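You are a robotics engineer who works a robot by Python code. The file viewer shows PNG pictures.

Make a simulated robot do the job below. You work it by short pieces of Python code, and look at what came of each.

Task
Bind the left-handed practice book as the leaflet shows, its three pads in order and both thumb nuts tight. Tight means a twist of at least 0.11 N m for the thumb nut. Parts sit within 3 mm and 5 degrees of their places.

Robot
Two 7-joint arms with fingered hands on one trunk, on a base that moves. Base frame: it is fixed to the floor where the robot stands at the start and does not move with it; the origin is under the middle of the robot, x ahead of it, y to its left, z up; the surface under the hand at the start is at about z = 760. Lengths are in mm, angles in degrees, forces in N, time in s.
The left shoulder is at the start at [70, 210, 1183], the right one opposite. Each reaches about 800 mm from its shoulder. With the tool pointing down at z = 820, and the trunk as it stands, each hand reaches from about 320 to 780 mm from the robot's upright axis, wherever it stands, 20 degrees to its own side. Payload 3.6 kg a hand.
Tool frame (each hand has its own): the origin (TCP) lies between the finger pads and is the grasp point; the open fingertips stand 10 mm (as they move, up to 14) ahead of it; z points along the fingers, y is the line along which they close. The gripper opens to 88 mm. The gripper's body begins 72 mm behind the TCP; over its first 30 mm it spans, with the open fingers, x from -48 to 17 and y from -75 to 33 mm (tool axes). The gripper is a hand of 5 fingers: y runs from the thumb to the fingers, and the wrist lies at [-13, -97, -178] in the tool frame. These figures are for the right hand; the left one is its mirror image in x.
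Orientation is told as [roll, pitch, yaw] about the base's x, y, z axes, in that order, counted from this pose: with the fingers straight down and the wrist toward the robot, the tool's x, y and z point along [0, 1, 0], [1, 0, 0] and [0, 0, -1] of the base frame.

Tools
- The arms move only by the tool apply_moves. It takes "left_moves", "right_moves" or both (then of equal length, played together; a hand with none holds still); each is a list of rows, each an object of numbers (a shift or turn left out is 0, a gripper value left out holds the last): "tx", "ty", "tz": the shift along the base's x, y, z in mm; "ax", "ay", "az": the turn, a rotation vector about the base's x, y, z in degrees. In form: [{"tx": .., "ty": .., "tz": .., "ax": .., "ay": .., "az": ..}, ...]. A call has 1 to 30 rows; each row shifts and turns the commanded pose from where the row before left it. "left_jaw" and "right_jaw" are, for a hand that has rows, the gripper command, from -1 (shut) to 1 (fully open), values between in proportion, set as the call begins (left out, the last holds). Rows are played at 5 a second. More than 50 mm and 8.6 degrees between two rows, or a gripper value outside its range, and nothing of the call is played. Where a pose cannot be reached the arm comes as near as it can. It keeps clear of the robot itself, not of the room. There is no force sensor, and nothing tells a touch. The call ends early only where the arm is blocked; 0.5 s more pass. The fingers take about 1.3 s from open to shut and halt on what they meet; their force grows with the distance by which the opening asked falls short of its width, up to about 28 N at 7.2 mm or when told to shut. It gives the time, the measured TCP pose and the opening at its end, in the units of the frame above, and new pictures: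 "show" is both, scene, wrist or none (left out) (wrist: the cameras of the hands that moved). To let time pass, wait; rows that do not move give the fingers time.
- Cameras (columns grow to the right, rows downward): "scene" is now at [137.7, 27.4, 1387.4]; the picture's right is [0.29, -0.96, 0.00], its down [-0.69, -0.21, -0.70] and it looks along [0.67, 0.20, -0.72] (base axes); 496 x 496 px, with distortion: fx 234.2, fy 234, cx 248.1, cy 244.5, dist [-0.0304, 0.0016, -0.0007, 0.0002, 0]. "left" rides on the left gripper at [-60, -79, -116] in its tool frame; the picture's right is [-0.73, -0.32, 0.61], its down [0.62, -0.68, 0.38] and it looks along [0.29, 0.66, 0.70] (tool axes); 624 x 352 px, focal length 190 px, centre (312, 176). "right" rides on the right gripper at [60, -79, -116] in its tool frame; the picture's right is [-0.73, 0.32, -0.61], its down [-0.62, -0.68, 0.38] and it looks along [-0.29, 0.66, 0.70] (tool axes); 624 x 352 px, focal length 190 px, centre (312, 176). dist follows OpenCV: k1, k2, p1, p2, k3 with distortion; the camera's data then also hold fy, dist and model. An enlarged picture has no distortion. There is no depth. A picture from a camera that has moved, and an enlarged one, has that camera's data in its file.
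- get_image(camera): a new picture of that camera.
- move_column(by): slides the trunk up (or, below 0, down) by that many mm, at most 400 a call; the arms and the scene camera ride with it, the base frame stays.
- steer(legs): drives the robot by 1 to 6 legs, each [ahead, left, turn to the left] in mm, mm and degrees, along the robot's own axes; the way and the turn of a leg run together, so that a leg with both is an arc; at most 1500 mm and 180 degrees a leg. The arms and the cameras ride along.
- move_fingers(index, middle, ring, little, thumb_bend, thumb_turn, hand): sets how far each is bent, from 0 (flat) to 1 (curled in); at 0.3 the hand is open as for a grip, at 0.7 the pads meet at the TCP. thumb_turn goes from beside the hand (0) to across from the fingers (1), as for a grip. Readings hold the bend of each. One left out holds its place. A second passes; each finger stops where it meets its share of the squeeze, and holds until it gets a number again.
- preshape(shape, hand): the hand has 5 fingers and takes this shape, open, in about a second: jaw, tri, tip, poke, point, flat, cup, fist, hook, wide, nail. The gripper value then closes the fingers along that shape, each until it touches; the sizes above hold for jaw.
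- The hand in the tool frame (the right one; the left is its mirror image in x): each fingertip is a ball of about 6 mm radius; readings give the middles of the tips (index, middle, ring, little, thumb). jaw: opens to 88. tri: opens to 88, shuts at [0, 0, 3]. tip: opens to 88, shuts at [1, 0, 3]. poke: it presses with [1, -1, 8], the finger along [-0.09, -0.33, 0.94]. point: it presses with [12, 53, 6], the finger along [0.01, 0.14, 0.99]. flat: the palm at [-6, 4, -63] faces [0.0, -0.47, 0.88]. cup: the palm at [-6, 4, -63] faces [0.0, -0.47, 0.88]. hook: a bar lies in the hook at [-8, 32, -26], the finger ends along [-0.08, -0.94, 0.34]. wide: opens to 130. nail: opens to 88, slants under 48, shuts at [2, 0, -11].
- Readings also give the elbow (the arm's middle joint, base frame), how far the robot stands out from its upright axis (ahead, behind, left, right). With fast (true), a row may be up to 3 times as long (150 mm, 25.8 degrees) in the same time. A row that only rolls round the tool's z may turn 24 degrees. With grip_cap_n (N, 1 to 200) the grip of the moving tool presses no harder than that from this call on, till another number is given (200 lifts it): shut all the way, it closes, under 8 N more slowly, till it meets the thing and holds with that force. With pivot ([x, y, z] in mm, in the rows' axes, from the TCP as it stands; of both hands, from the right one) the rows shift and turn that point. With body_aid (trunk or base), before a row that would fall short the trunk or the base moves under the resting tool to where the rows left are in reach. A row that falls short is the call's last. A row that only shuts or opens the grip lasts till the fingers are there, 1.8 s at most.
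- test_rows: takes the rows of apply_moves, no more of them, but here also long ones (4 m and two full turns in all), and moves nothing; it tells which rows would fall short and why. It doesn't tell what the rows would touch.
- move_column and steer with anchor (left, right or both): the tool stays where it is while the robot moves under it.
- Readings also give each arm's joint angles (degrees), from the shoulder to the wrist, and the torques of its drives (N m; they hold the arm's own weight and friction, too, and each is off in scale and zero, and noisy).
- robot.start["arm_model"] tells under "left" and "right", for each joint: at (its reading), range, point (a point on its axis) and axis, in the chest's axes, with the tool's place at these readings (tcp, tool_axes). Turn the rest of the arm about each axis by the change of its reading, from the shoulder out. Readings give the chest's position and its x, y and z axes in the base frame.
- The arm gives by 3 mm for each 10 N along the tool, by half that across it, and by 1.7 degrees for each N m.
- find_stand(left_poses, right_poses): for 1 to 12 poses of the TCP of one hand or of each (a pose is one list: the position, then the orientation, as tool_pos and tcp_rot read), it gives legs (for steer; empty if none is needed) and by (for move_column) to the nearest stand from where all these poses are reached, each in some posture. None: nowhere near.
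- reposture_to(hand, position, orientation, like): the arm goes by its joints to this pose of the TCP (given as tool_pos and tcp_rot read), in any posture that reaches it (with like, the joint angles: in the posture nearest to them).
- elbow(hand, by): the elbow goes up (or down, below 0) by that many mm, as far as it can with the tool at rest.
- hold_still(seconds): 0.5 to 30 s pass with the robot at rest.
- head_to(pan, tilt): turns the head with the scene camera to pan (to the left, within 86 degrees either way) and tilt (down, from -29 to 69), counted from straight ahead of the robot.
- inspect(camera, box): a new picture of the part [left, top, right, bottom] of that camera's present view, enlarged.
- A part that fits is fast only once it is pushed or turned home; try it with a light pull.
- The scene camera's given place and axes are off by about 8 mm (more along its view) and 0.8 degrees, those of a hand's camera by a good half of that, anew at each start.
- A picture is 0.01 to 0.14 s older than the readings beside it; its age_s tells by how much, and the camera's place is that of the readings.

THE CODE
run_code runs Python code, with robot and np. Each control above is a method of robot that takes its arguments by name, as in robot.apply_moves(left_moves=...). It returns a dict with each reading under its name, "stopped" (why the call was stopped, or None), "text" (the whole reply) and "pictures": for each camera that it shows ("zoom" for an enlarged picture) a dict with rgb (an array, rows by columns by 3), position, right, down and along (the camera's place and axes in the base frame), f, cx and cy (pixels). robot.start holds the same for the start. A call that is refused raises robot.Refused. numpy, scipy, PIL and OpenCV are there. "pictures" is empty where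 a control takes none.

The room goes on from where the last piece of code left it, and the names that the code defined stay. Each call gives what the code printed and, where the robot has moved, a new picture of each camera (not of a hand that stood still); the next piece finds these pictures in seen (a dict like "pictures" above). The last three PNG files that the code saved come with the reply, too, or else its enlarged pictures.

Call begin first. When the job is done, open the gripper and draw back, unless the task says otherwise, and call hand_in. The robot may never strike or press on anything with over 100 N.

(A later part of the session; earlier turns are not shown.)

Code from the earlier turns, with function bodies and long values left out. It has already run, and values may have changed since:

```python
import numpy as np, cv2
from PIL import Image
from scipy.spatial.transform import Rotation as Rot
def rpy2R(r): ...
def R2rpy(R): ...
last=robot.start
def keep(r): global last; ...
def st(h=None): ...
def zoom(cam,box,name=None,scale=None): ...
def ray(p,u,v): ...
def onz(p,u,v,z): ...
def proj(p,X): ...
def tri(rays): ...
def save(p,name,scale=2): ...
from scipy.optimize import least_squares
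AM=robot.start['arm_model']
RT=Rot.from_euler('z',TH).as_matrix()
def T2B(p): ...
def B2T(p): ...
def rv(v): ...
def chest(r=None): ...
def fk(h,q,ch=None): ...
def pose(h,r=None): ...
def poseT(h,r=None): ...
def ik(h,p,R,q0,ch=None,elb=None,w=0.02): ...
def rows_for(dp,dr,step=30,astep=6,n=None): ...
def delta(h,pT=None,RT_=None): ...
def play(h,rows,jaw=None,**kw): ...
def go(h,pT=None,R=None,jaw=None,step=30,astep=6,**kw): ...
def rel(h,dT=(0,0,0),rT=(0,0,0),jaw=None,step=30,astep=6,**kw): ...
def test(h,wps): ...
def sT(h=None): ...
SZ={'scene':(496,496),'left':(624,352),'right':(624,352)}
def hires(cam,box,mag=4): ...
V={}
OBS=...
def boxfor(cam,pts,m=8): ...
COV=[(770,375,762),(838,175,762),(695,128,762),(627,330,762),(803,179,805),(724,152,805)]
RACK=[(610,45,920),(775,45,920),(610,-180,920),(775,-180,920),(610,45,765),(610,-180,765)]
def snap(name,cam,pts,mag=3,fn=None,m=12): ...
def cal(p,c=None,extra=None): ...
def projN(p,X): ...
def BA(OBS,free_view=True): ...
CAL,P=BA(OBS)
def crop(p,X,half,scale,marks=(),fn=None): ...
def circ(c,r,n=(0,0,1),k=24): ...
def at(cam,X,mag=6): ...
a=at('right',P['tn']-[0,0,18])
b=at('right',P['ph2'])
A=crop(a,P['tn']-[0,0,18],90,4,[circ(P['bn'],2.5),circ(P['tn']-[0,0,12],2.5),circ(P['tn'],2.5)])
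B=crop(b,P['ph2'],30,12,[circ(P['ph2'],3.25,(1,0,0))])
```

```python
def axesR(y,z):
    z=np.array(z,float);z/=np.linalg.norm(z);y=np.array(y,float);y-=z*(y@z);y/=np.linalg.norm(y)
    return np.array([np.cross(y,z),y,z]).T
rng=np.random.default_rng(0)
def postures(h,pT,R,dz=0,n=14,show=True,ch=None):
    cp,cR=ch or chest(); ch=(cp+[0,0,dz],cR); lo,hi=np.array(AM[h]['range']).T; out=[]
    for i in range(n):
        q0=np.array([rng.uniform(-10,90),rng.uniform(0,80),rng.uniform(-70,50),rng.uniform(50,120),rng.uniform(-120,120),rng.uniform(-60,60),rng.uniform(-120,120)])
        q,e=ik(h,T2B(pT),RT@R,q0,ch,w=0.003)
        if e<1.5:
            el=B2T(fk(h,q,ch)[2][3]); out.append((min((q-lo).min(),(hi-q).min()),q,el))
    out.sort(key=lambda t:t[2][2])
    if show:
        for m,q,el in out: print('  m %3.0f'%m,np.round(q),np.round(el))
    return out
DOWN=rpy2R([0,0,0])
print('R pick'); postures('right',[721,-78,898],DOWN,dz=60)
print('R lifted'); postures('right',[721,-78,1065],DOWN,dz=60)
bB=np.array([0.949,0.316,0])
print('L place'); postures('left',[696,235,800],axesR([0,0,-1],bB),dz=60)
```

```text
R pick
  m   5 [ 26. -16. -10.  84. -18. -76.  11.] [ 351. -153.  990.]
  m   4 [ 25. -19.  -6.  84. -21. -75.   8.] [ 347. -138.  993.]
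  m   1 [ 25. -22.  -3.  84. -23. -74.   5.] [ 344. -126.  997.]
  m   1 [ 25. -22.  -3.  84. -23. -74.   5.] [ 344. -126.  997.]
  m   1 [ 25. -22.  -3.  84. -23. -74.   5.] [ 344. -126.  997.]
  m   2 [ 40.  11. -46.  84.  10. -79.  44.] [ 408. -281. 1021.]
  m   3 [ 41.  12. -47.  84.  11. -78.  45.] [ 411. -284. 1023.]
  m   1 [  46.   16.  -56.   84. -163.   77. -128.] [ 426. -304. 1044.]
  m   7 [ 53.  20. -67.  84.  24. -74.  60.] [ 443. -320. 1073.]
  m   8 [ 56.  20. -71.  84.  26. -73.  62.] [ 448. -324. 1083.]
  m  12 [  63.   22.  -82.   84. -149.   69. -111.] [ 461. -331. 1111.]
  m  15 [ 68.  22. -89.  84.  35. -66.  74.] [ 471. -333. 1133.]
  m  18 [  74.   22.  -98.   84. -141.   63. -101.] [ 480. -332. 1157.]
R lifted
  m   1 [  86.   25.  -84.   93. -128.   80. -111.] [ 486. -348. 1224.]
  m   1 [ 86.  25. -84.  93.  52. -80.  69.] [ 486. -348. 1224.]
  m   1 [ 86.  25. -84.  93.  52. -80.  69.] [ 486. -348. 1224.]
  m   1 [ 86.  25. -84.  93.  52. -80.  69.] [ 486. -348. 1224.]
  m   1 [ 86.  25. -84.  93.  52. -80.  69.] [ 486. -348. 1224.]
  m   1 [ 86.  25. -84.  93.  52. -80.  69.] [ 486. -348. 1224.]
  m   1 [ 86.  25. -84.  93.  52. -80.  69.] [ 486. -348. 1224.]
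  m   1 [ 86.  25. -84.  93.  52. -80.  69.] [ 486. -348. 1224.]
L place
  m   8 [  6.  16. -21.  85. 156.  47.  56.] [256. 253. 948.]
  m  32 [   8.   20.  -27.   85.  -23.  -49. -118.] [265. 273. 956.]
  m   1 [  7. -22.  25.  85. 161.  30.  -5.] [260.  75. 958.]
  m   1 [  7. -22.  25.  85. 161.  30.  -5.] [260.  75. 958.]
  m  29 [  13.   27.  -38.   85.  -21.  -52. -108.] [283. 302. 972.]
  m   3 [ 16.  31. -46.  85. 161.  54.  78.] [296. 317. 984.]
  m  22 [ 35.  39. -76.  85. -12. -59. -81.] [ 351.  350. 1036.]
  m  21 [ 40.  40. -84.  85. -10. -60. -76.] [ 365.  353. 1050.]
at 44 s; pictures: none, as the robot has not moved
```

```python
def padR(b,n):
    b=np.array(b,float);b/=np.linalg.norm(b);n=np.array(n,float);n-=b*(n@b);n/=np.linalg.norm(n)
    return np.array([np.cross(b,n),b,n]).T
for phi,tilt in [(50,0),(65,0)]:
    b=np.array([0,-np.sin(np.radians(phi)),np.cos(np.radians(phi))]); n=np.array([-1,0,0.]); C=np.array([610,130,1010.])
    print(phi,'R'); postures('right',C+54*b,axesR(-n,-b),dz=70,n=8)
    print(phi,'L'); postures('left',C-24*b,axesR(-n,b),dz=70,n=8)
def jpath(h,q1,n=10,q0=None):
    q0=np.array(last[h+'_joint angles']) if q0 is None else q0
    for t in np.linspace(0,1,n+1):
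        p,R,pts=fk(h,q0+(np.array(q1)-q0)*t); print('   tcp',np.round(B2T(p)),'wr',np.round(B2T(pts[5])),'el',np.round(B2T(pts[3])))
```

```text
50 R
  m  10 [ 25.   2. -39. 112.  18. -71.  67.] [ 349. -233.  984.]
  m  13 [ 31.   8. -45. 112.  20. -68.  76.] [ 372. -264.  999.]
  m  18 [ 40.  15. -56. 112.  23. -63.  88.] [ 405. -301. 1032.]
  m  18 [ 41.  15. -56. 112.  23. -63.  89.] [ 406. -302. 1033.]
  m   8 [  53.   22.  -70.  112. -156.   58.  -77.] [ 439. -331. 1082.]
  m  24 [ 54.  22. -71. 112.  24. -57. 105.] [ 441. -333. 1087.]
  m  27 [ 62.  24. -79. 112.  24. -54. 113.] [ 457. -341. 1119.]
  m   2 [  92.   21. -112.  112. -162.   43.  -30.] [ 493. -328. 1253.]
50 L
  m  13 [  2.   7.  10.  77. 135. -68.  -0.] [237. 218. 948.]
  m   4 [  5.  -4.  25.  77. 118. -77.   7.] [253. 167. 948.]
  m  15 [  1.   9.   7.  77. 140. -66.  -3.] [235. 231. 950.]
  m   1 [  7.  -7.  29.  77. 115. -80.   9.] [259. 156. 950.]
  m   1 [  1.  16.  -2.  77. -29.  62. 171.] [234. 261. 957.]
  m   1 [  11.   39.  -39.   77. -163.  -59.  -38.] [ 267.  355. 1009.]
  m  16 [ 23.  46. -63.  77.  38.  65. 129.] [ 302.  382. 1044.]
  m   1 [  50.   48. -107.   77. -115.  -80.  -63.] [ 366.  387. 1099.]
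65 R
  m  17 [ 11.  -6. -26. 111.  27. -58.  51.] [ 281. -199.  958.]
  m  21 [ 13.  -2. -29. 111.  27. -56.  55.] [ 291. -217.  959.]
  m  23 [ 14.  -0. -30. 111.  27. -55.  58.] [ 296. -227.  960.]
  m  24 [ 15.   1. -31. 111.  27. -55.  59.] [ 299. -231.  961.]
  m  10 [  8. -13. -21. 111.  26. -62.  43.] [ 266. -165.  961.]
  m  10 [  23.   12.  -42.  111. -154.   48. -104.] [ 335. -286.  980.]
  m  33 [ 31.  19. -52. 111.  23. -44.  90.] [ 366. -322. 1007.]
  m  33 [ 37.  23. -59. 111.  20. -41.  99.] [ 384. -339. 1027.]
65 L
  m   7 [  4.   1.  23.  85. 111. -74.   9.] [245. 196. 947.]
  m   1 [   4.    1.   23.   85.  -70.   75. -171.] [246. 194. 947.]
  m  20 [ -0.  15.   7.  85. 130. -61.   1.] [227. 263. 956.]
  m  20 [ -0.  25.  -4.  85. 144. -54.  -8.] [226. 304. 971.]
  m  29 [  9.  46. -35.  85.   8.  49. 143.] [ 257.  386. 1032.]
  m   1 [  13.   49.  -44.   85. -163.  -50.  -43.] [ 268.  397. 1046.]
  m  23 [  35.   57.  -78.   85. -136.  -58.  -60.] [ 314.  419. 1097.]
  m  23 [ 35.  57. -79.  85.  44.  58. 120.] [ 315.  419. 1098.]
at 44 s; pictures: none, as the robot has not moved
```

```python
keep(robot.move_column(by=70)); sT()
qR,e=ik('right',T2B([700,-78,1040]),RT@DOWN,np.array([82,25,-88,92,48,-75,70.])); print(qR,e); jpath('right',qR)
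phi=60
bH=np.array([0,-np.sin(np.radians(phi)),np.cos(np.radians(phi))]); nH=np.array([-1,0,0.]); CH=np.array([600,110,1020.])
RLH=axesR(-nH,bH); RRH=axesR(-nH,-bH)
pLpre=CH-110*bH
qL,e=ik('left',T2B(pLpre),RT@RLH,np.array([0,25,0,85,140,-55,0.])); print(pLpre,qL,e); jpath('left',qL)
```

```text
left T [ 560.76  400.21 1046.9 ] rpy [  0.1 -24.9  -0.1] w 87.9 j [-16.5, 134.8, -40.7, 127.9, 127.5, 41.9, -6.6] elbT [ 276.69  407.46 1438.1 ]
right T [ 560.4   -99.95 1059.9 ] rpy [-10. -25.   0.] w 87.7 j [133.2, -3.1, -140.1, 139.4, 46.5, -80.8, 150.1] elbT [ 436.29 -210.16 1440.9 ]
[ 83.07  27.12 -87.06  98.69  48.47 -79.36  74.39] 0.0017674869486996247
   tcp [ 558. -101. 1062.] wr [ 395.  -83. 1182.] el [ 436. -207. 1443.]
   tcp [ 560.  -70. 1055.] wr [ 403.  -62. 1184.] el [ 452. -222. 1424.]
   tcp [ 565.  -43. 1052.] wr [ 414.  -44. 1189.] el [ 465. -236. 1403.]
   tcp [ 573.  -22. 1053.] wr [ 428.  -30. 1196.] el [ 477. -251. 1381.]
   tcp [ 584.   -7. 1056.] wr [ 446.  -20. 1204.] el [ 485. -266. 1358.]
   tcp [ 599.    1. 1060.] wr [ 467.  -16. 1213.] el [ 492. -281. 1335.]
   tcp [ 617.    2. 1062.] wr [ 491.  -17. 1220.] el [ 495. -296. 1311.]
   tcp [ 637.   -6. 1062.] wr [ 518.  -26. 1225.] el [ 496. -311. 1286.]
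   tcp [ 659.  -22. 1059.] wr [ 546.  -41. 1227.] el [ 494. -326. 1263.]
   tcp [ 680.  -46. 1052.] wr [ 575.  -62. 1225.] el [ 489. -342. 1240.]
   tcp [ 700.  -78. 1040.] wr [ 603.  -91. 1218.] el [ 482. -357. 1217.]
[600.   205.26 965.  ] [  1.29  21.76   3.47  71.06 145.21 -69.44  -8.53] 0.0070571452401537674
   tcp [ 558.  400. 1050.] wr [ 395.  412. 1170.] el [ 278.  409. 1438.]
   tcp [ 572.  395. 1020.] wr [ 415.  420. 1146.] el [ 262.  444. 1394.]
   tcp [586. 384. 995.] wr [ 434.  426. 1123.] el [ 247.  468. 1343.]
   tcp [599. 369. 975.] wr [ 452.  431. 1101.] el [ 234.  482. 1289.]
   tcp [610. 349. 962.] wr [ 468.  435. 1078.] el [ 224.  485. 1232.]
   tcp [618. 327. 954.] wr [ 481.  438. 1052.] el [ 218.  477. 1176.]
   tcp [624. 303. 950.] wr [ 490.  438. 1023.] el [ 215.  458. 1121.]
   tcp [625. 279. 951.] wr [497. 432. 989.] el [ 216.  429. 1071.]
   tcp [621. 255. 955.] wr [501. 418. 950.] el [ 220.  391. 1028.]
   tcp [613. 230. 960.] wr [503. 392. 908.] el [227. 345. 992.]
   tcp [600. 205. 965.] wr [503. 353. 865.] el [235. 294. 967.]
at 45 s; pictures: scene, right, left
```

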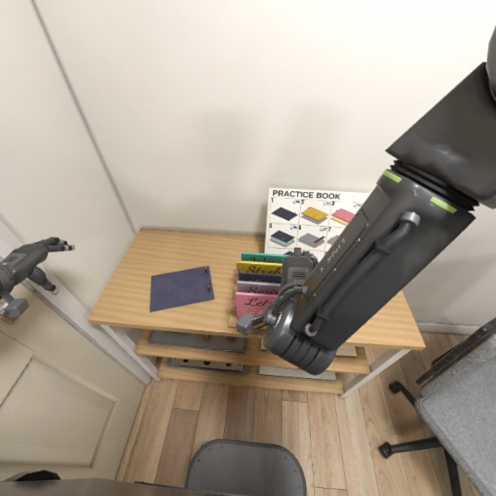

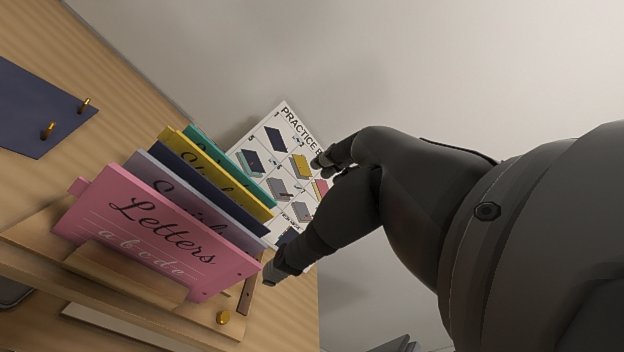

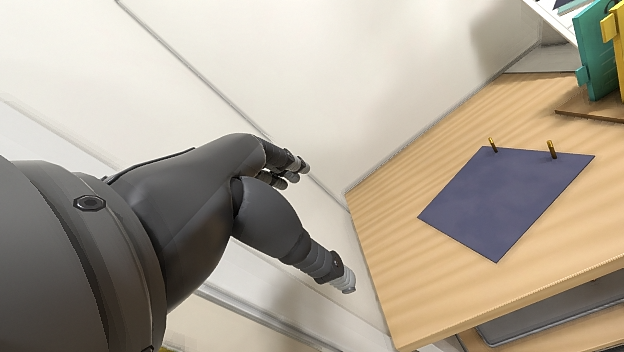

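```python
def repost(h,pT,R,like):
    r=keep(robot.reposture_to(hand=h,position=[float(v) for v in T2B(pT)],orientation=[float(v) for v in R2rpy(RT@R)],like=[float(v) for v in like])); sT(h); return r
repost('right',[700,-78,1040],DOWN,qR)
rel('left',[40,-100,0]); sT('left'); jpath('left',qL)
```

```text
right T [ 699.42  -77.28 1039.6 ] rpy [0.1 0.2 0. ] w 87.7 j [90.3, 27.2, -95.2, 99.4, 53.2, -75.2, 78.5] elbT [ 484.99 -360.98 1244.4 ]
left T [ 600.51  300.23 1047.5 ] rpy [  0.2 -24.9  -0.1] w 87.9 j [-28.0, 137.3, -16.4, 135.2, 157.9, 47.7, -27.4] elbT [ 327.09  393.44 1433.3 ]
   tcp [ 597.  299. 1051.] wr [ 434.  311. 1171.] el [ 328.  390. 1432.]
   tcp [ 615.  305. 1047.] wr [ 453.  335. 1166.] el [ 299.  429. 1396.]
   tcp [ 629.  311. 1044.] wr [ 468.  362. 1157.] el [ 272.  459. 1351.]
   tcp [ 638.  317. 1041.] wr [ 479.  388. 1144.] el [ 248.  477. 1300.]
   tcp [ 644.  321. 1036.] wr [ 486.  413. 1124.] el [ 228.  483. 1244.]
   tcp [ 644.  322. 1028.] wr [ 489.  434. 1095.] el [ 215.  478. 1187.]
   tcp [ 641.  317. 1016.] wr [ 491.  446. 1058.] el [ 207.  460. 1130.]
   tcp [ 635.  303. 1001.] wr [ 492.  447. 1014.] el [ 207.  432. 1078.]
   tcp [626. 280. 987.] wr [494. 433. 964.] el [ 212.  393. 1032.]
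   tcp [614. 247. 974.] wr [497. 401. 913.] el [221. 346. 994.]
   tcp [600. 204. 965.] wr [503. 351. 866.] el [235. 292. 967.]
at 48 s; pictures: scene, right, left
```

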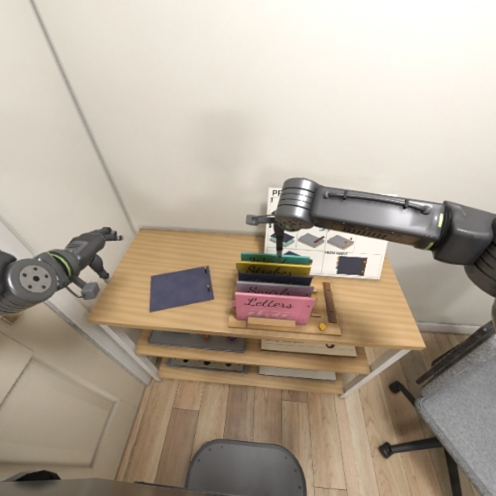

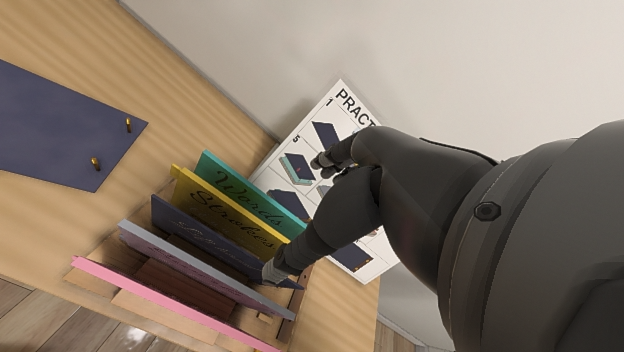

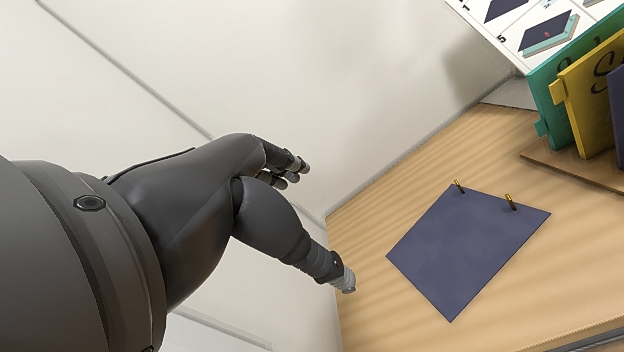

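```python
for qm in ([0,80,-20,112,152,-5,-18],[10,70,-25,110,152,-5,-18],[-5,75,-10,118,152,-5,-18]):
    print(qm); jpath('left',qm,4); jpath('left',qL,4,q0=np.array(qm,float))
```

```text
[0, 80, -20, 112, 152, -5, -18]
   tcp [ 597.  299. 1051.] wr [ 434.  311. 1171.] el [ 328.  390. 1432.]
   tcp [ 609.  309. 1051.] wr [ 447.  341. 1167.] el [ 283.  438. 1390.]
   tcp [ 620.  305. 1049.] wr [ 458.  366. 1155.] el [ 249.  470. 1331.]
   tcp [ 630.  286. 1048.] wr [ 471.  379. 1134.] el [ 229.  483. 1261.]
   tcp [ 639.  251. 1052.] wr [ 491.  379. 1107.] el [ 228.  477. 1188.]
   tcp [ 639.  251. 1052.] wr [ 491.  379. 1107.] el [ 228.  477. 1188.]
   tcp [ 648.  246. 1044.] wr [ 511.  394. 1067.] el [ 229.  453. 1117.]
   tcp [ 645.  242. 1025.] wr [ 520.  401. 1011.] el [ 231.  412. 1054.]
   tcp [629. 230. 998.] wr [517. 390. 942.] el [ 233.  357. 1003.]
   tcp [600. 204. 965.] wr [503. 351. 866.] el [235. 292. 967.]
[10, 70, -25, 110, 152, -5, -18]
   tcp [ 597.  299. 1051.] wr [ 434.  311. 1171.] el [ 328.  390. 1432.]
   tcp [ 613.  316. 1057.] wr [ 446.  346. 1167.] el [ 273.  445. 1382.]
   tcp [ 628.  309. 1057.] wr [ 459.  370. 1150.] el [ 237.  477. 1308.]
   tcp [ 647.  276. 1061.] wr [ 480.  373. 1124.] el [ 227.  482. 1223.]
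   tcp [ 665.  217. 1077.] wr [ 514.  351. 1099.] el [ 246.  461. 1141.]
   tcp [ 665.  217. 1077.] wr [ 514.  351. 1099.] el [ 246.  461. 1141.]
   tcp [ 669.  212. 1064.] wr [ 534.  364. 1060.] el [ 251.  432. 1086.]
   tcp [ 660.  213. 1041.] wr [ 540.  373. 1008.] el [ 250.  393. 1037.]
   tcp [ 638.  213. 1006.] wr [530. 372. 942.] el [244. 346. 997.]
   tcp [600. 204. 965.] wr [503. 351. 866.] el [235. 292. 967.]
[-5, 75, -10, 118, 152, -5, -18]
   tcp [ 597.  299. 1051.] wr [ 434.  311. 1171.] el [ 328.  390. 1432.]
   tcp [ 607.  287. 1051.] wr [ 445.  329. 1166.] el [ 285.  441. 1384.]
   tcp [ 617.  267. 1059.] wr [ 456.  344. 1156.] el [ 250.  473. 1318.]
   tcp [ 625.  241. 1076.] wr [ 469.  352. 1142.] el [ 228.  483. 1243.]
   tcp [ 630.  211. 1100.] wr [ 485.  351. 1124.] el [ 221.  472. 1164.]
   tcp [ 630.  211. 1100.] wr [ 485.  351. 1124.] el [ 221.  472. 1164.]
   tcp [ 641.  231. 1080.] wr [ 505.  381. 1080.] el [ 220.  445. 1101.]
   tcp [ 640.  241. 1048.] wr [ 514.  397. 1019.] el [ 222.  405. 1045.]
   tcp [ 626.  233. 1007.] wr [513. 390. 945.] el [ 228.  353. 1000.]
   tcp [600. 204. 965.] wr [503. 351. 866.] el [235. 292. 967.]
at 48 s; pictures: none, as the robot has not moved
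```

```python
def toq(h,q):
    p,R,_=fk(h,q); return repost(h,B2T(p),RT.T@R,q)
toq('left',[10,70,-25,110,152,-20,-18])
jpath('left',qL,4)
```

```text
left T [ 624.56  183.02 1074.9 ] rpy [-71.7 -11.2   2.3] w 87.9 j [7.2, 68.8, -21.2, 110.9, 145.8, -20.4, -12.5] elbT [ 240.33  460.76 1133.1 ]
   tcp [ 623.  181. 1077.] wr [ 513.  350. 1101.] el [ 243.  459. 1135.]
   tcp [ 635.  192. 1064.] wr [ 531.  366. 1061.] el [ 247.  430. 1082.]
   tcp [ 637.  203. 1041.] wr [ 537.  376. 1008.] el [ 246.  392. 1035.]
   tcp [ 626.  209. 1007.] wr [528. 374. 941.] el [242. 345. 997.]
   tcp [601. 204. 966.] wr [504. 351. 867.] el [236. 292. 968.]
at 51 s; pictures: scene, left
```

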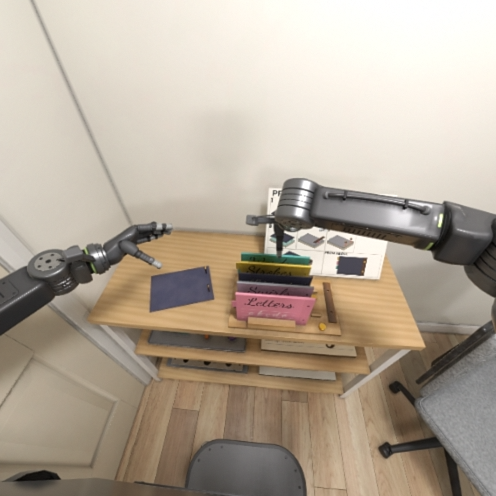

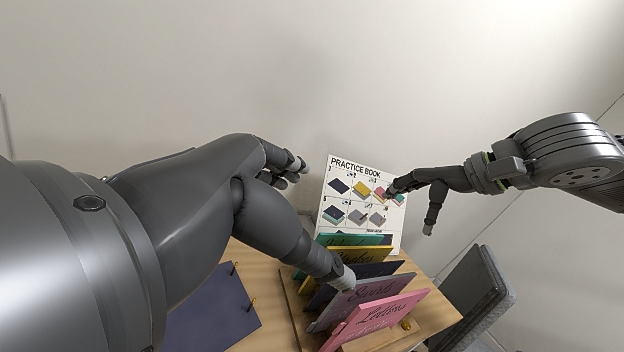

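```python
def jaw(h,v,n=1,**kw):
    return play(h,[{}]*n,v,**kw)
def jw(w): return w/44.-1
rel('left',[90,0,-20])
go('right',[720,-78,1020],DOWN,jaw=jw(16)); jaw('right',jw(16),3)
print(last['right_fingertips'],last['right_bend'],last['right_grip_width'])
def toolgrid(p,h,x=0,ys=(-80,80),zs=(-140,30),s=6,fn='a.png'):
    q=cal(p); o,R=poseT(h,p['rd'])
    Y,Z=np.meshgrid(np.arange(ys[0],ys[1],1/s),np.arange(zs[0],zs[1],1/s))
    X=o+np.stack([np.full(Y.size,x),Y.ravel(),Z.ravel()],1)@R.T
    uv=projN(q,X).astype(np.float32)
    im=cv2.remap(p['rgb'],uv[:,0].reshape(Y.shape),uv[:,1].reshape(Y.shape),cv2.INTER_CUBIC)
    for y in range(ys[0],ys[1],10):
        cv2.line(im,(int((y-ys[0])*s),0),(int((y-ys[0])*s),im.shape[0]),(0,255,0) if y==0 else (0,150,255),1); cv2.putText(im,str(y),(int((y-ys[0])*s)+2,12),0,0.4,(255,0,0),1)
    for z in range(zs[0],zs[1],10):
        cv2.line(im,(0,int((z-zs[0])*s)),(im.shape[1],int((z-zs[0])*s)),(0,255,0) if z==0 else (0,150,255),1); cv2.putText(im,str(z),(2,int((z-zs[0])*s)-2),0,0.4,(255,0,0),1)
    Image.fromarray(im).save(fn)
def toolpts(h,pts):
    o,R=poseT(h); return o+np.array(pts,float)@R.T
a=snap('h1','left',toolpts('right',[[0,-80,-140],[0,60,-140],[0,60,20],[0,-80,20]]),5)
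toolgrid(a,'right')
```

```text
[[4.7, 14.1, 3.1], [-8.5, 14.4, 3.0], [-22.9, 15.3, 0.3], [-36.5, 17.0, -10.1], [-0.6, -15.3, 4.0]] [0.63, 0.63, 0.62, 0.62, 0.64, 1.0] 14.1
at 55 s; pictures: scene, right, left, a.png
```

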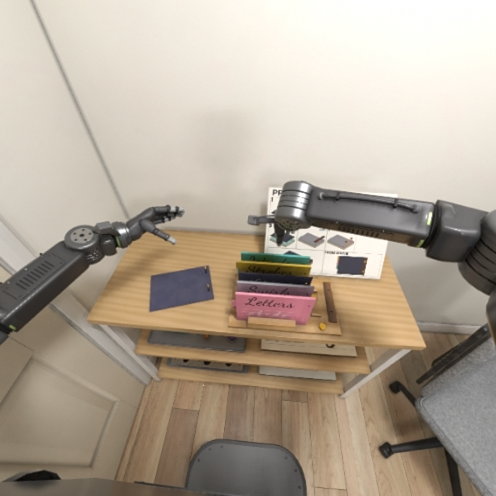

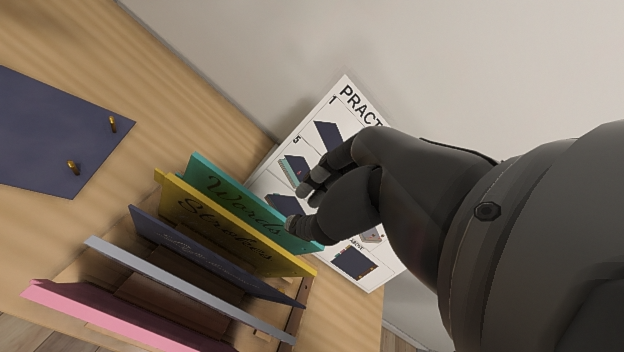

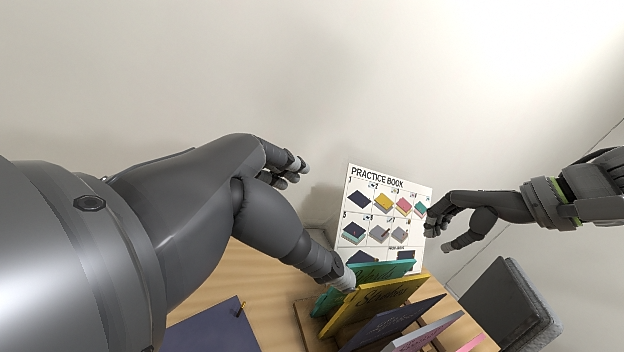

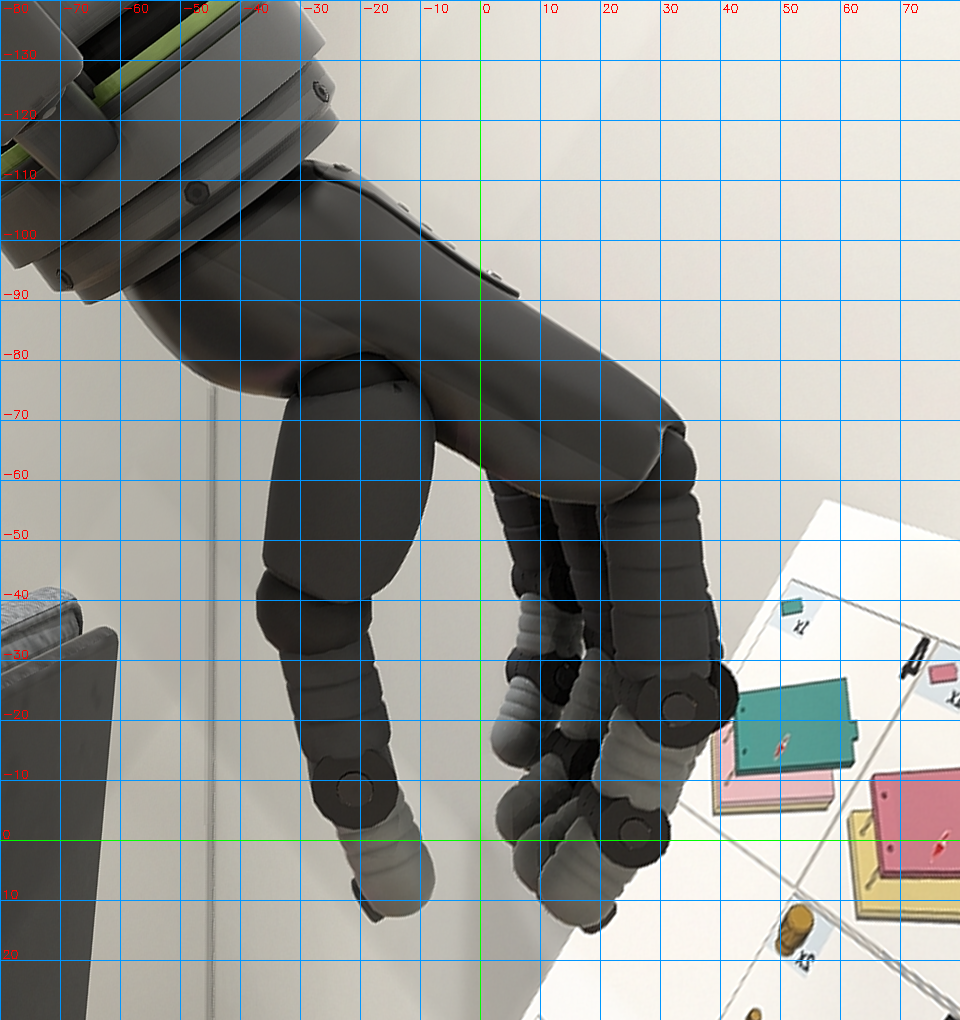

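```python
def settle(h,pT,R,tol=0.4,n=2,**kw):
    for i in range(n):
        dp,dr=delta(h,pT,R)
        if np.linalg.norm(dp)<tol and np.linalg.norm(dr)<0.3: break
        go(h,pT,R,**kw)
rel('left',[70,30,-50])
go('right',[720.5,-77,936],DOWN,jaw=jw(14),step=20); settle('right',[720.5,-77,936],DOWN); sT()
print(last['right_fingertips'])
a=snap('h2','left',toolpts('right',[[0,-80,-60],[0,60,-60],[0,60,60],[0,-80,60]]),6)
toolgrid(a,'right',zs=(-60,60))
b=snap('h3','right',toolpts('right',[[30,-50,-10],[30,50,-10],[-40,50,40],[-30,-50,40],[50,0,40]]),4,'b.png')
```

```text
left T [ 785.56  210.86 1004.6 ] rpy [-71.7 -11.1   2.4] w 87.9 j [41.3, 38.0, -32.8, 54.1, 133.8, -47.8, -21.3] elbT [ 384.91  354.41 1083.1 ]
right T [720.49 -77.04 935.5 ] rpy [0. 0. 0.] w 13.0 j [80.2, 22.8, -101.7, 88.4, 42.7, -64.1, 81.6] elbT [ 485.05 -335.75 1199.7 ]
[[4.6, 12.9, 2.8], [-8.5, 13.1, 2.9], [-23.2, 14.6, -0.3], [-36.4, 14.4, -9.5], [0.1, -13.5, 2.3]]
at 59 s; pictures: scene, right, left, a.png, b.png
```

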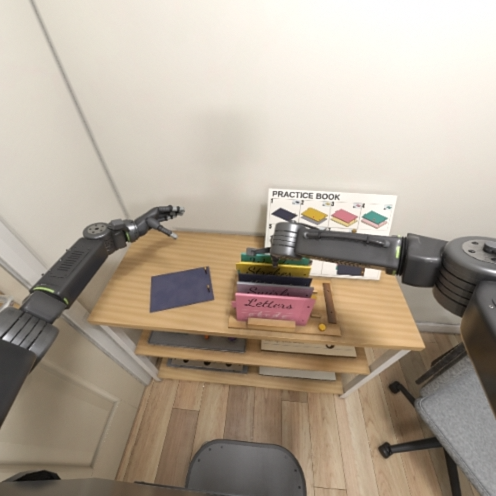

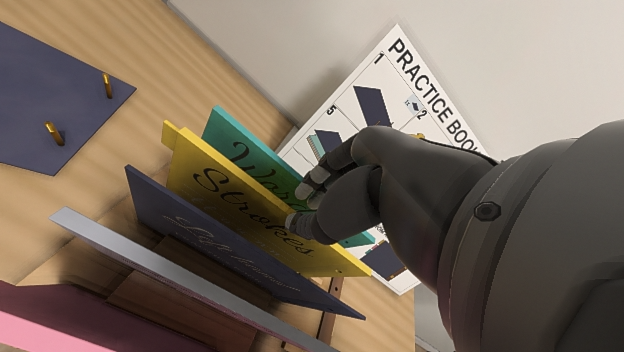

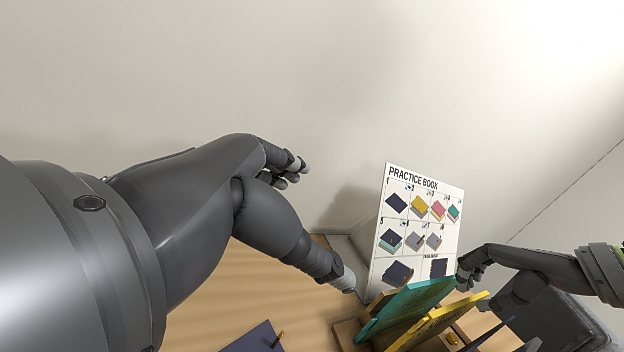

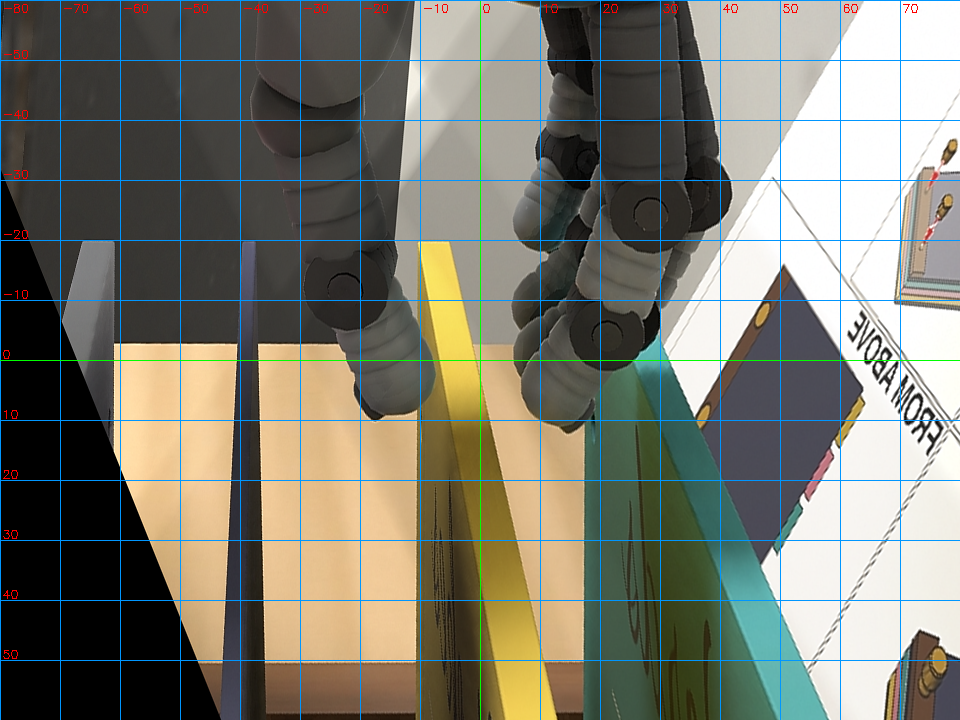

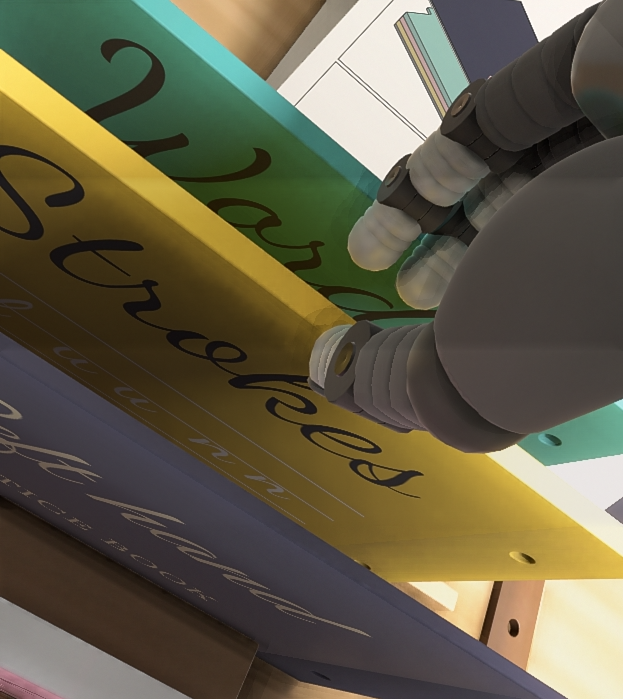

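```python
go('right',[719.5,-77,910.5],DOWN,step=8); sT('right')
go('right',[720.3,-77,910.5],DOWN,jaw=-1); jaw('right',-1,2); sT('right'); print(last['right_fingertips'])
rel('right',[0,0,12],step=4); sT('right'); print(last['right_fingertips'])
a=snap('h2','left',toolpts('right',[[0,-80,-60],[0,60,-60],[0,60,160],[0,-80,160]]),4)
toolgrid(a,'right',zs=(-60,120),s=5)
```

```text
right T [719.74 -75.92 910.2 ] rpy [-0.1  0.  -0. ] w 13.0 j [78.8, 21.9, -103.9, 86.3, 41.0, -61.6, 83.4] elbT [ 484.99 -331.   1184.3 ]
right T [719.5  -78.13 908.  ] rpy [-0.2  0.   0.4] w 1.2 j [78.9, 22.1, -104.0, 86.3, 41.1, -61.3, 82.8] elbT [ 486.16 -333.35 1183.6 ]
[[4.3, 6.6, 2.4], [-7.8, 6.3, 2.9], [-23.4, 5.7, 1.6], [-36.4, 5.4, -10.2], [1.1, -7.7, 1.6]]
right T [720.28 -78.74 922.6 ] rpy [-0.   0.1  0.1] w 0.8 j [79.9, 22.6, -103.1, 87.7, 42.2, -62.7, 82.5] elbT [ 483.52 -334.45 1192.  ]
[[4.3, 6.6, 2.4], [-10.9, 5.8, 3.8], [-23.4, 5.7, 1.6], [-36.4, 5.4, -10.2], [0.1, -7.5, 2.5]]
at 63 s; pictures: scene, right, a.png
```

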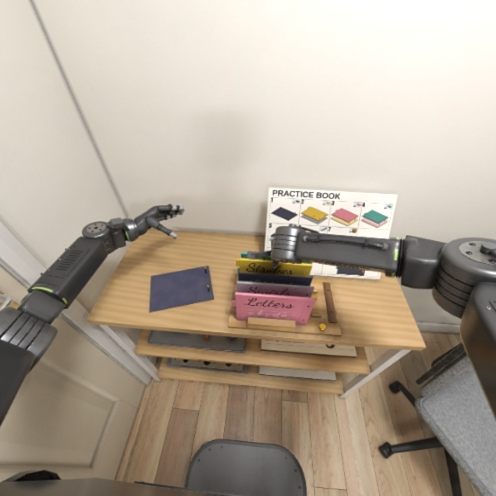

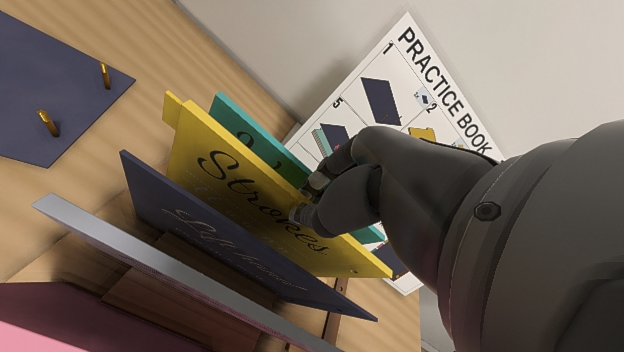

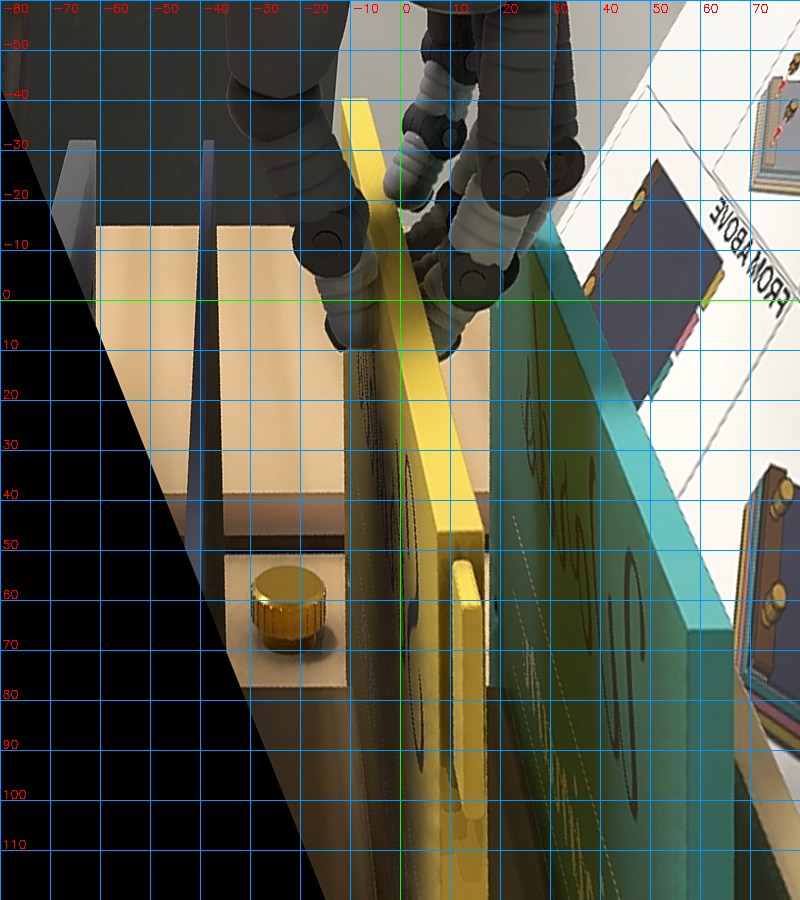

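```python
rel('right',[0,0,40],step=8); sT('right')
a=snap('h2','left',toolpts('right',[[0,-80,-60],[0,60,-60],[0,60,160],[0,-80,160],[105,0,160]]),3,'a.png')
```

```text
right T [721.05 -77.28 962.5 ] rpy [-0.1  0.1 -0.1] w 0.4 j [83.7, 23.7, -101.2, 90.6, 46.1, -66.0, 80.7] elbT [ 485.84 -342.13 1213.6 ]
at 65 s; pictures: scene, right, a.png
```

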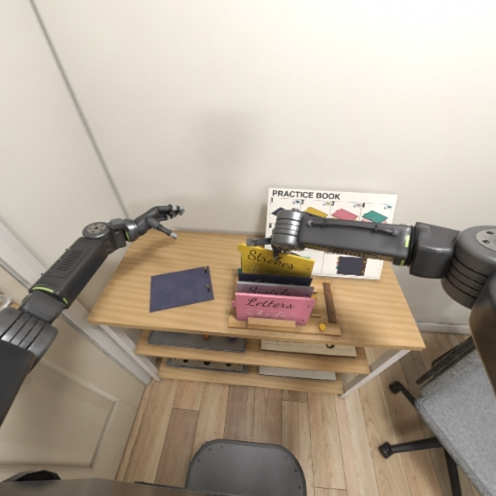

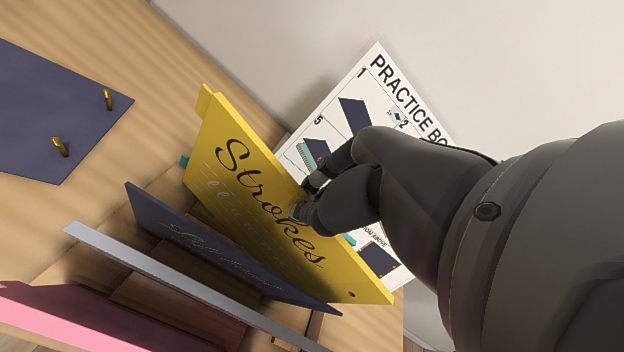

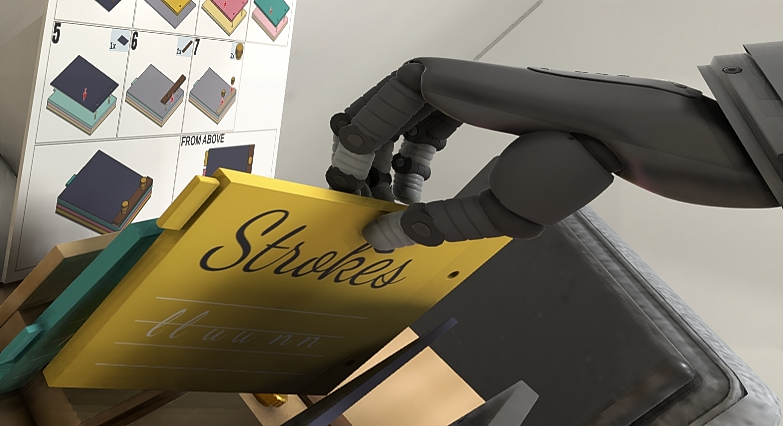

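```python
PW,PH=210.,148.
def padpts(t=6.):
    d={}
    for sn,s in (('F',1),('B',-1)):
        for n,(a,b) in dict(tl=(-1,1),tr=(1,1),bl=(-1,-1),br=(1,-1)).items(): d[sn+n]=np.array([a*PW/2,b*PH/2,s*t/2])
        d[sn+'h1']=np.array([92.,40,s*t/2]); d[sn+'h2']=np.array([92.,-40,s*t/2])
    return d
def fitpts(obs,C0,R0_,t=6.,prior=(0.01,0.02)):
    D=padpts(t)
    def f(x):
        R=rv(x[3:])@R0_; e=[]
        for p,o in obs:
            q=cal(p); X=np.array([C0+x[:3]+R@D[n] for n in o])
            e+=list((projN(q,X)-np.array(list(o.values()),float)).ravel())
        return np.r_[e,x[:3]*prior[0],x[3:]*prior[1]]
    s=least_squares(f,np.zeros(6),loss='soft_l1'); print('res',np.round(s.fun[:-6],1))
    return C0+s.x[:3],rv(s.x[3:])@R0_
def boxedges(C,R,cam,half):
    out=[]; c=R.T@(cam-C)
    for ax in range(3):
        i,j=[k for k in range(3) if k!=ax]
        for si in (-1,1):
            for sj in (-1,1):
                vi=si*c[i]>half[i]; vj=sj*c[j]>half[j]
                if vi or vj:
                    A=np.zeros(3);A[i]=si*half[i];A[j]=sj*half[j];B=A.copy();A[ax]=-half[ax];B[ax]=half[ax]
                    out.append((A,B,vi!=vj))
    return out
def edgesearch(p,uv,nrm,w):
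    s=np.arange(-w-1,w+1.01,0.25); tn=np.stack([-nrm[:,1],nrm[:,0]],1); prof=0
    for k in (-2,-1,0,1,2):
        Q=(uv+k*tn)[:,None,:]+s[None,:,None]*nrm[:,None,:]
        prof=prof+cv2.remap(p['rgb'].astype(np.float32) if 'flt' not in p else p['flt'],Q[...,0].astype(np.float32),Q[...,1].astype(np.float32),cv2.INTER_LINEAR)/5
    g=np.linalg.norm(prof[:,8:]-prof[:,:-8],axis=2); ss=s[4:-4]
    k=np.argmax(g*np.exp(-0.5*(ss/(w*1.2))**2),axis=1); off=[]
    for i,kk in enumerate(k):
        sl=slice(max(0,kk-4),kk+5); ww=np.maximum(g[i,sl]-0.6*g[i,kk],0)+1e-9; off.append((ww*ss[sl]).sum()/ww.sum())
    return np.array(off),g[np.arange(len(k)),k]
def fitedges(views,C,R,half=(105,74,3),ws=(6,4,2.5,2),silonly=False,prior=(0.05,0.1),gmin=14,step=3,verbose=True):
    C=np.array(C,float); C00=C.copy(); R00=R.copy()
    for p in views: p['flt']=p['rgb'].astype(np.float32)
    for w in ws:
        M=[]
        for p in views:
            q=cal(p); H,W=p['rgb'].shape[:2]
            for A,B,sil in boxedges(C,R,q['position'],half):
                L=np.linalg.norm(B-A)
                if L<12 or ((silonly or w>4.5) and not sil): continue
                Lp=A+np.linspace(2/L,1-2/L,max(3,int(L/step)))[:,None]*(B-A); X=C+Lp@R.T
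                fr=(X-q['position'])@q['along']>25
                Lp=Lp[fr];X=X[fr]
                if len(X)==0: continue
                uv=projN(q,X); d=projN(q,X+R@(B-A)/L*0.5)-uv; d/=np.linalg.norm(d,axis=1)[:,None]; nr=np.stack([-d[:,1],d[:,0]],1)
                ok=(uv[:,0]>w+4)&(uv[:,0]<W-w-4)&(uv[:,1]>w+4)&(uv[:,1]<H-w-4)
                if ok.sum()<2: continue
                Lp,uv,nr=Lp[ok],uv[ok],nr[ok]; off,g=edgesearch(p,uv,nr,w); ok=g>gmin
                if ok.sum(): M.append((q,Lp[ok],(uv+off[:,None]*nr)[ok],nr[ok]))
        def f(x):
            Rr=rv(x[3:])@R
            e=[((projN(q,C+x[:3]+Lp@Rr.T)-uv)*nr).sum(1) for q,Lp,uv,nr in M]
            return np.r_[np.concatenate(e),(C+x[:3]-C00)*prior[0],np.degrees(Rot.from_matrix(Rr@R00.T).as_rotvec())*prior[1]]
        s=least_squares(f,np.zeros(6),loss='cauchy',f_scale=max(0.6,w/4)); C=C+s.x[:3]; R=rv(s.x[3:])@R
    for p in views: p.pop('flt')
    if verbose: print('edge fit n',len(s.fun)-6,'med',np.round(np.median(abs(s.fun[:-6])),2),'inl',np.round(np.mean(abs(s.fun[:-6])<1),2))
    return C,R
def overlay(p,C,R,t=6.,fn=None,extra=(),scale=1,half=None):
    q=cal(p); im=cv2.resize(p['rgb'],None,fx=scale,fy=scale,interpolation=cv2.INTER_CUBIC)
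    def dots(X,col):
        X=np.atleast_2d(X); X=X[(X-q['position'])@q['along']>20]
        for a in (projN(q,X)+0.5)*scale-0.5:
            if abs(a).max()<1e4: cv2.circle(im,(int(round(a[0])),int(round(a[1]))),1,col,-1)
    if C is not None:
        for A,B,sil in boxedges(C,R,q['position'],half or (105,74,t/2)):
            L=np.linalg.norm(B-A); dots(C+(A+np.linspace(0,1,max(2,int(L/5)))[:,None]*(B-A))@R.T,(255,0,0))
        if half is None:
            s='F' if (q['position']-C)@R[:,2]>0 else 'B'
            for h in ('h1','h2'): dots(circ(C+R@padpts(t)[s+h],3.5,R[:,2],8),(255,0,0))
    for X in extra: dots(X,(0,255,0))
    if fn: Image.fromarray(im).save(fn)
    return im
def corners(C,R,m=8): return [C+R@np.array([a*(105+m),b*(74+m),0]) for a in(-1,1) for b in (-1,1)]
def desc(C,R): print('C',C,'a',np.round(R[:,0],3),'b',np.round(R[:,1],3),'n',np.round(R[:,2],3))
np.set_printoptions(precision=3)
RUP=padR([0,0,1],[-1,0,0])
C,R=fitpts([(a,dict(Ftl=(228,185),Btl=(219,168),Fbl=(49,387),Fh1=(453,274),Ftr=(512,237),Fh2=(351,364)))],np.array([721,-78,897.]),RUP)
desc(C,R)
b=snap('t','right',corners(C,R),3); s=snap('t','scene',corners(C,R),6)
C,R=fitedges([a,b,s],C,R); desc(C,R)
overlay(a,C,R,fn='a.png');overlay(b,C,R,fn='b.png');overlay(s,C,R,fn='c.png',scale=1.5);
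```

```text
res [ 0.6 -3.6 -1.2  1.1  0.5  0.2 -1.4  1.9  2.3 -0.5 -0.4 -0.4]
C [717.676 -83.716 896.314] a [-0.268 -0.963  0.041] b [0.057 0.027 0.998] n [-0.962  0.269  0.048]
edge fit n 608 med 1.09 inl 0.48
C [718.597 -85.282 896.298] a [-0.272 -0.96   0.061] b [0.069 0.044 0.997] n [-0.96   0.275  0.054]
at 65 s; pictures: a.png, b.png, c.png
```

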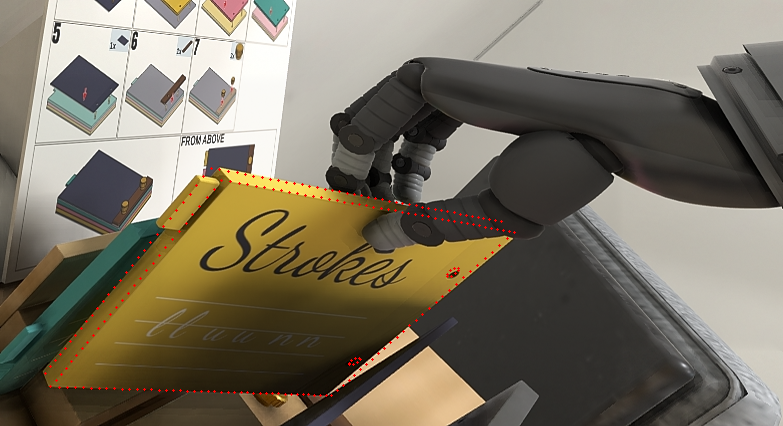

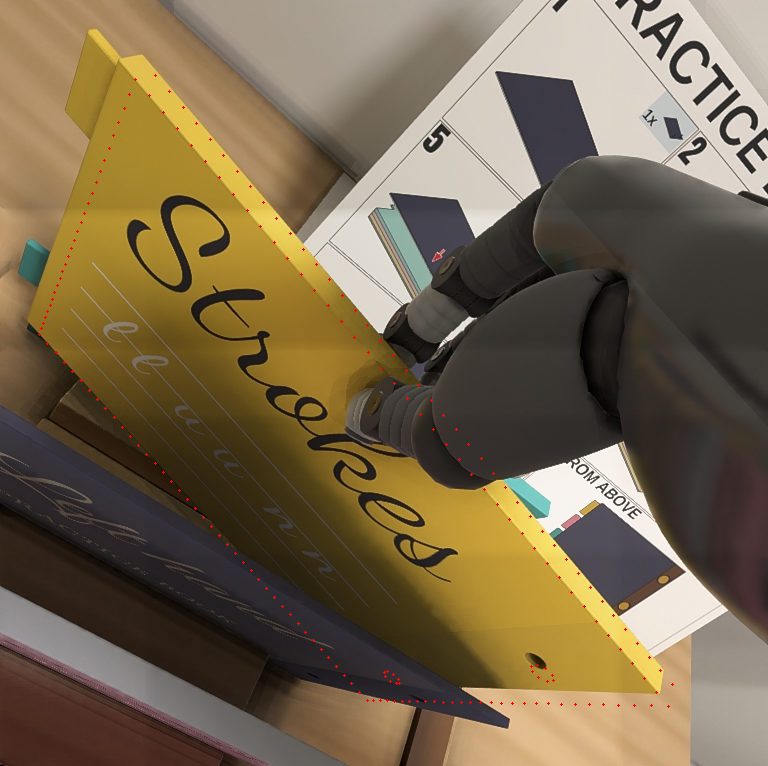

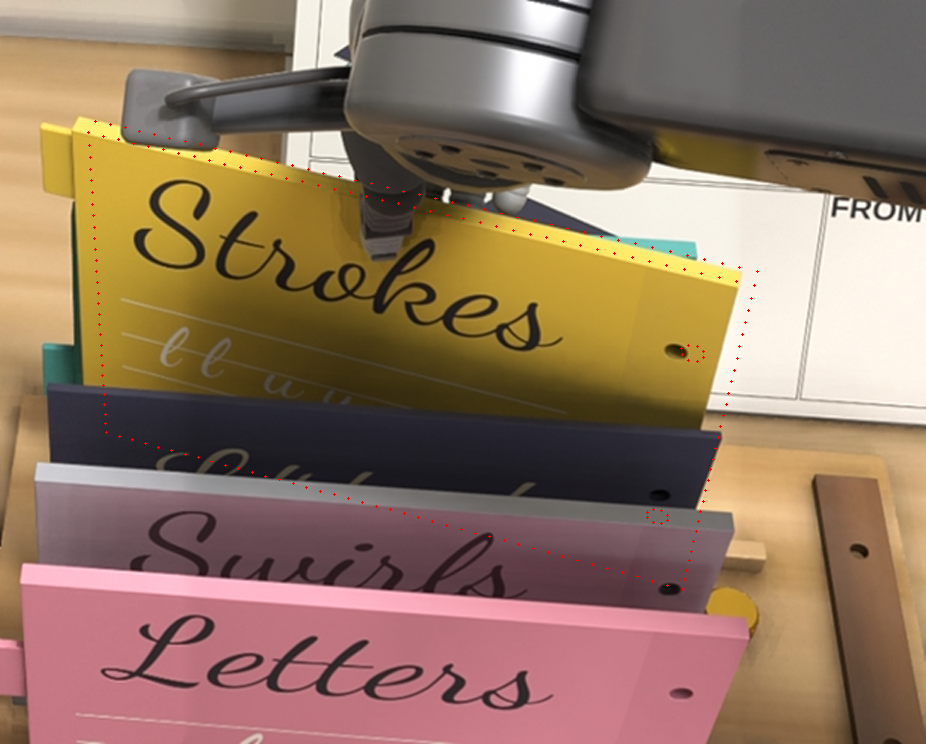

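```python
C,R=fitpts([(a,dict(Ftl=(228,185),Btl=(219,168),Fh1=(453,274),Fh2=(351,364))),(b,dict(Ftl=(119,61),Btl=(141,55),Fbl=(27,322),Fh1=(535,660),Ftr=(659,694))),(s,dict(Ftl=(72,133),Btl=(77,116),Ftr=(738,287),Fh1=(676,351)))],C,R)
C,R=fitedges([a,b,s],C,R,ws=(3,2.5,2)); desc(C,R)
def inhand(h,C,R):
    o,Rh=poseT(h); return Rh.T@(C-o),Rh.T@R
def frompad(h,G):
    o,Rh=poseT(h); return o+Rh@G[0],Rh@G[1]
def handfor(G,C,R):
    Rh=R@G[1].T; return C-Rh@G[0],Rh
GR=inhand('right',C,R); print(GR)
rel('right',[0,0,5],[0,0,13],astep=3); sT('right')
C,R=frompad('right',GR)
b=snap('t','right',corners(C,R),3); s=snap('t','scene',corners(C,R),6)
C,R=fitedges([b,s],C,R,ws=(12,8,6,4,2.5,2)); desc(C,R)
overlay(b,C,R,fn='b.png');overlay(s,C,R,fn='c.png');
```

```text
res [   1.4   -4.4   -0.5    0.2   -2.4    0.1   -2.4   -2.4    0.4    2.1   -0.     4.    -0.8    0.6   -1.5    9.3    0.9   10.6  -20.6  -46.6  -21.2
  -37.6 -241.1  -95.  -221.5 -115.1]
edge fit n 633 med 0.71 inl 0.57
C [717.917 -80.444 898.422] a [-0.265 -0.963  0.04 ] b [0.051 0.027 0.998] n [-0.963  0.267  0.042]
(array([-3.058, -3.016, 64.089]), array([[-0.964,  0.026,  0.265],
       [-0.264,  0.049, -0.963],
       [-0.038, -0.998, -0.041]]))
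right T [720.955 -78.08  968.4  ] rpy [ 0.   0.2 12.7] w 0.0 j [84.6, 26.8, -101.8, 91.3, 49.8, -56.8, 67.2] elbT [ 480.609 -356.598 1222.1  ]
edge fit n 500 med 0.7 inl 0.57
C [718.63  -80.44  901.189] a [-0.02  -0.999  0.047] b [0.079 0.046 0.996] n [-0.997  0.023  0.078]
at 66 s; pictures: scene, right, b.png, c.png
```

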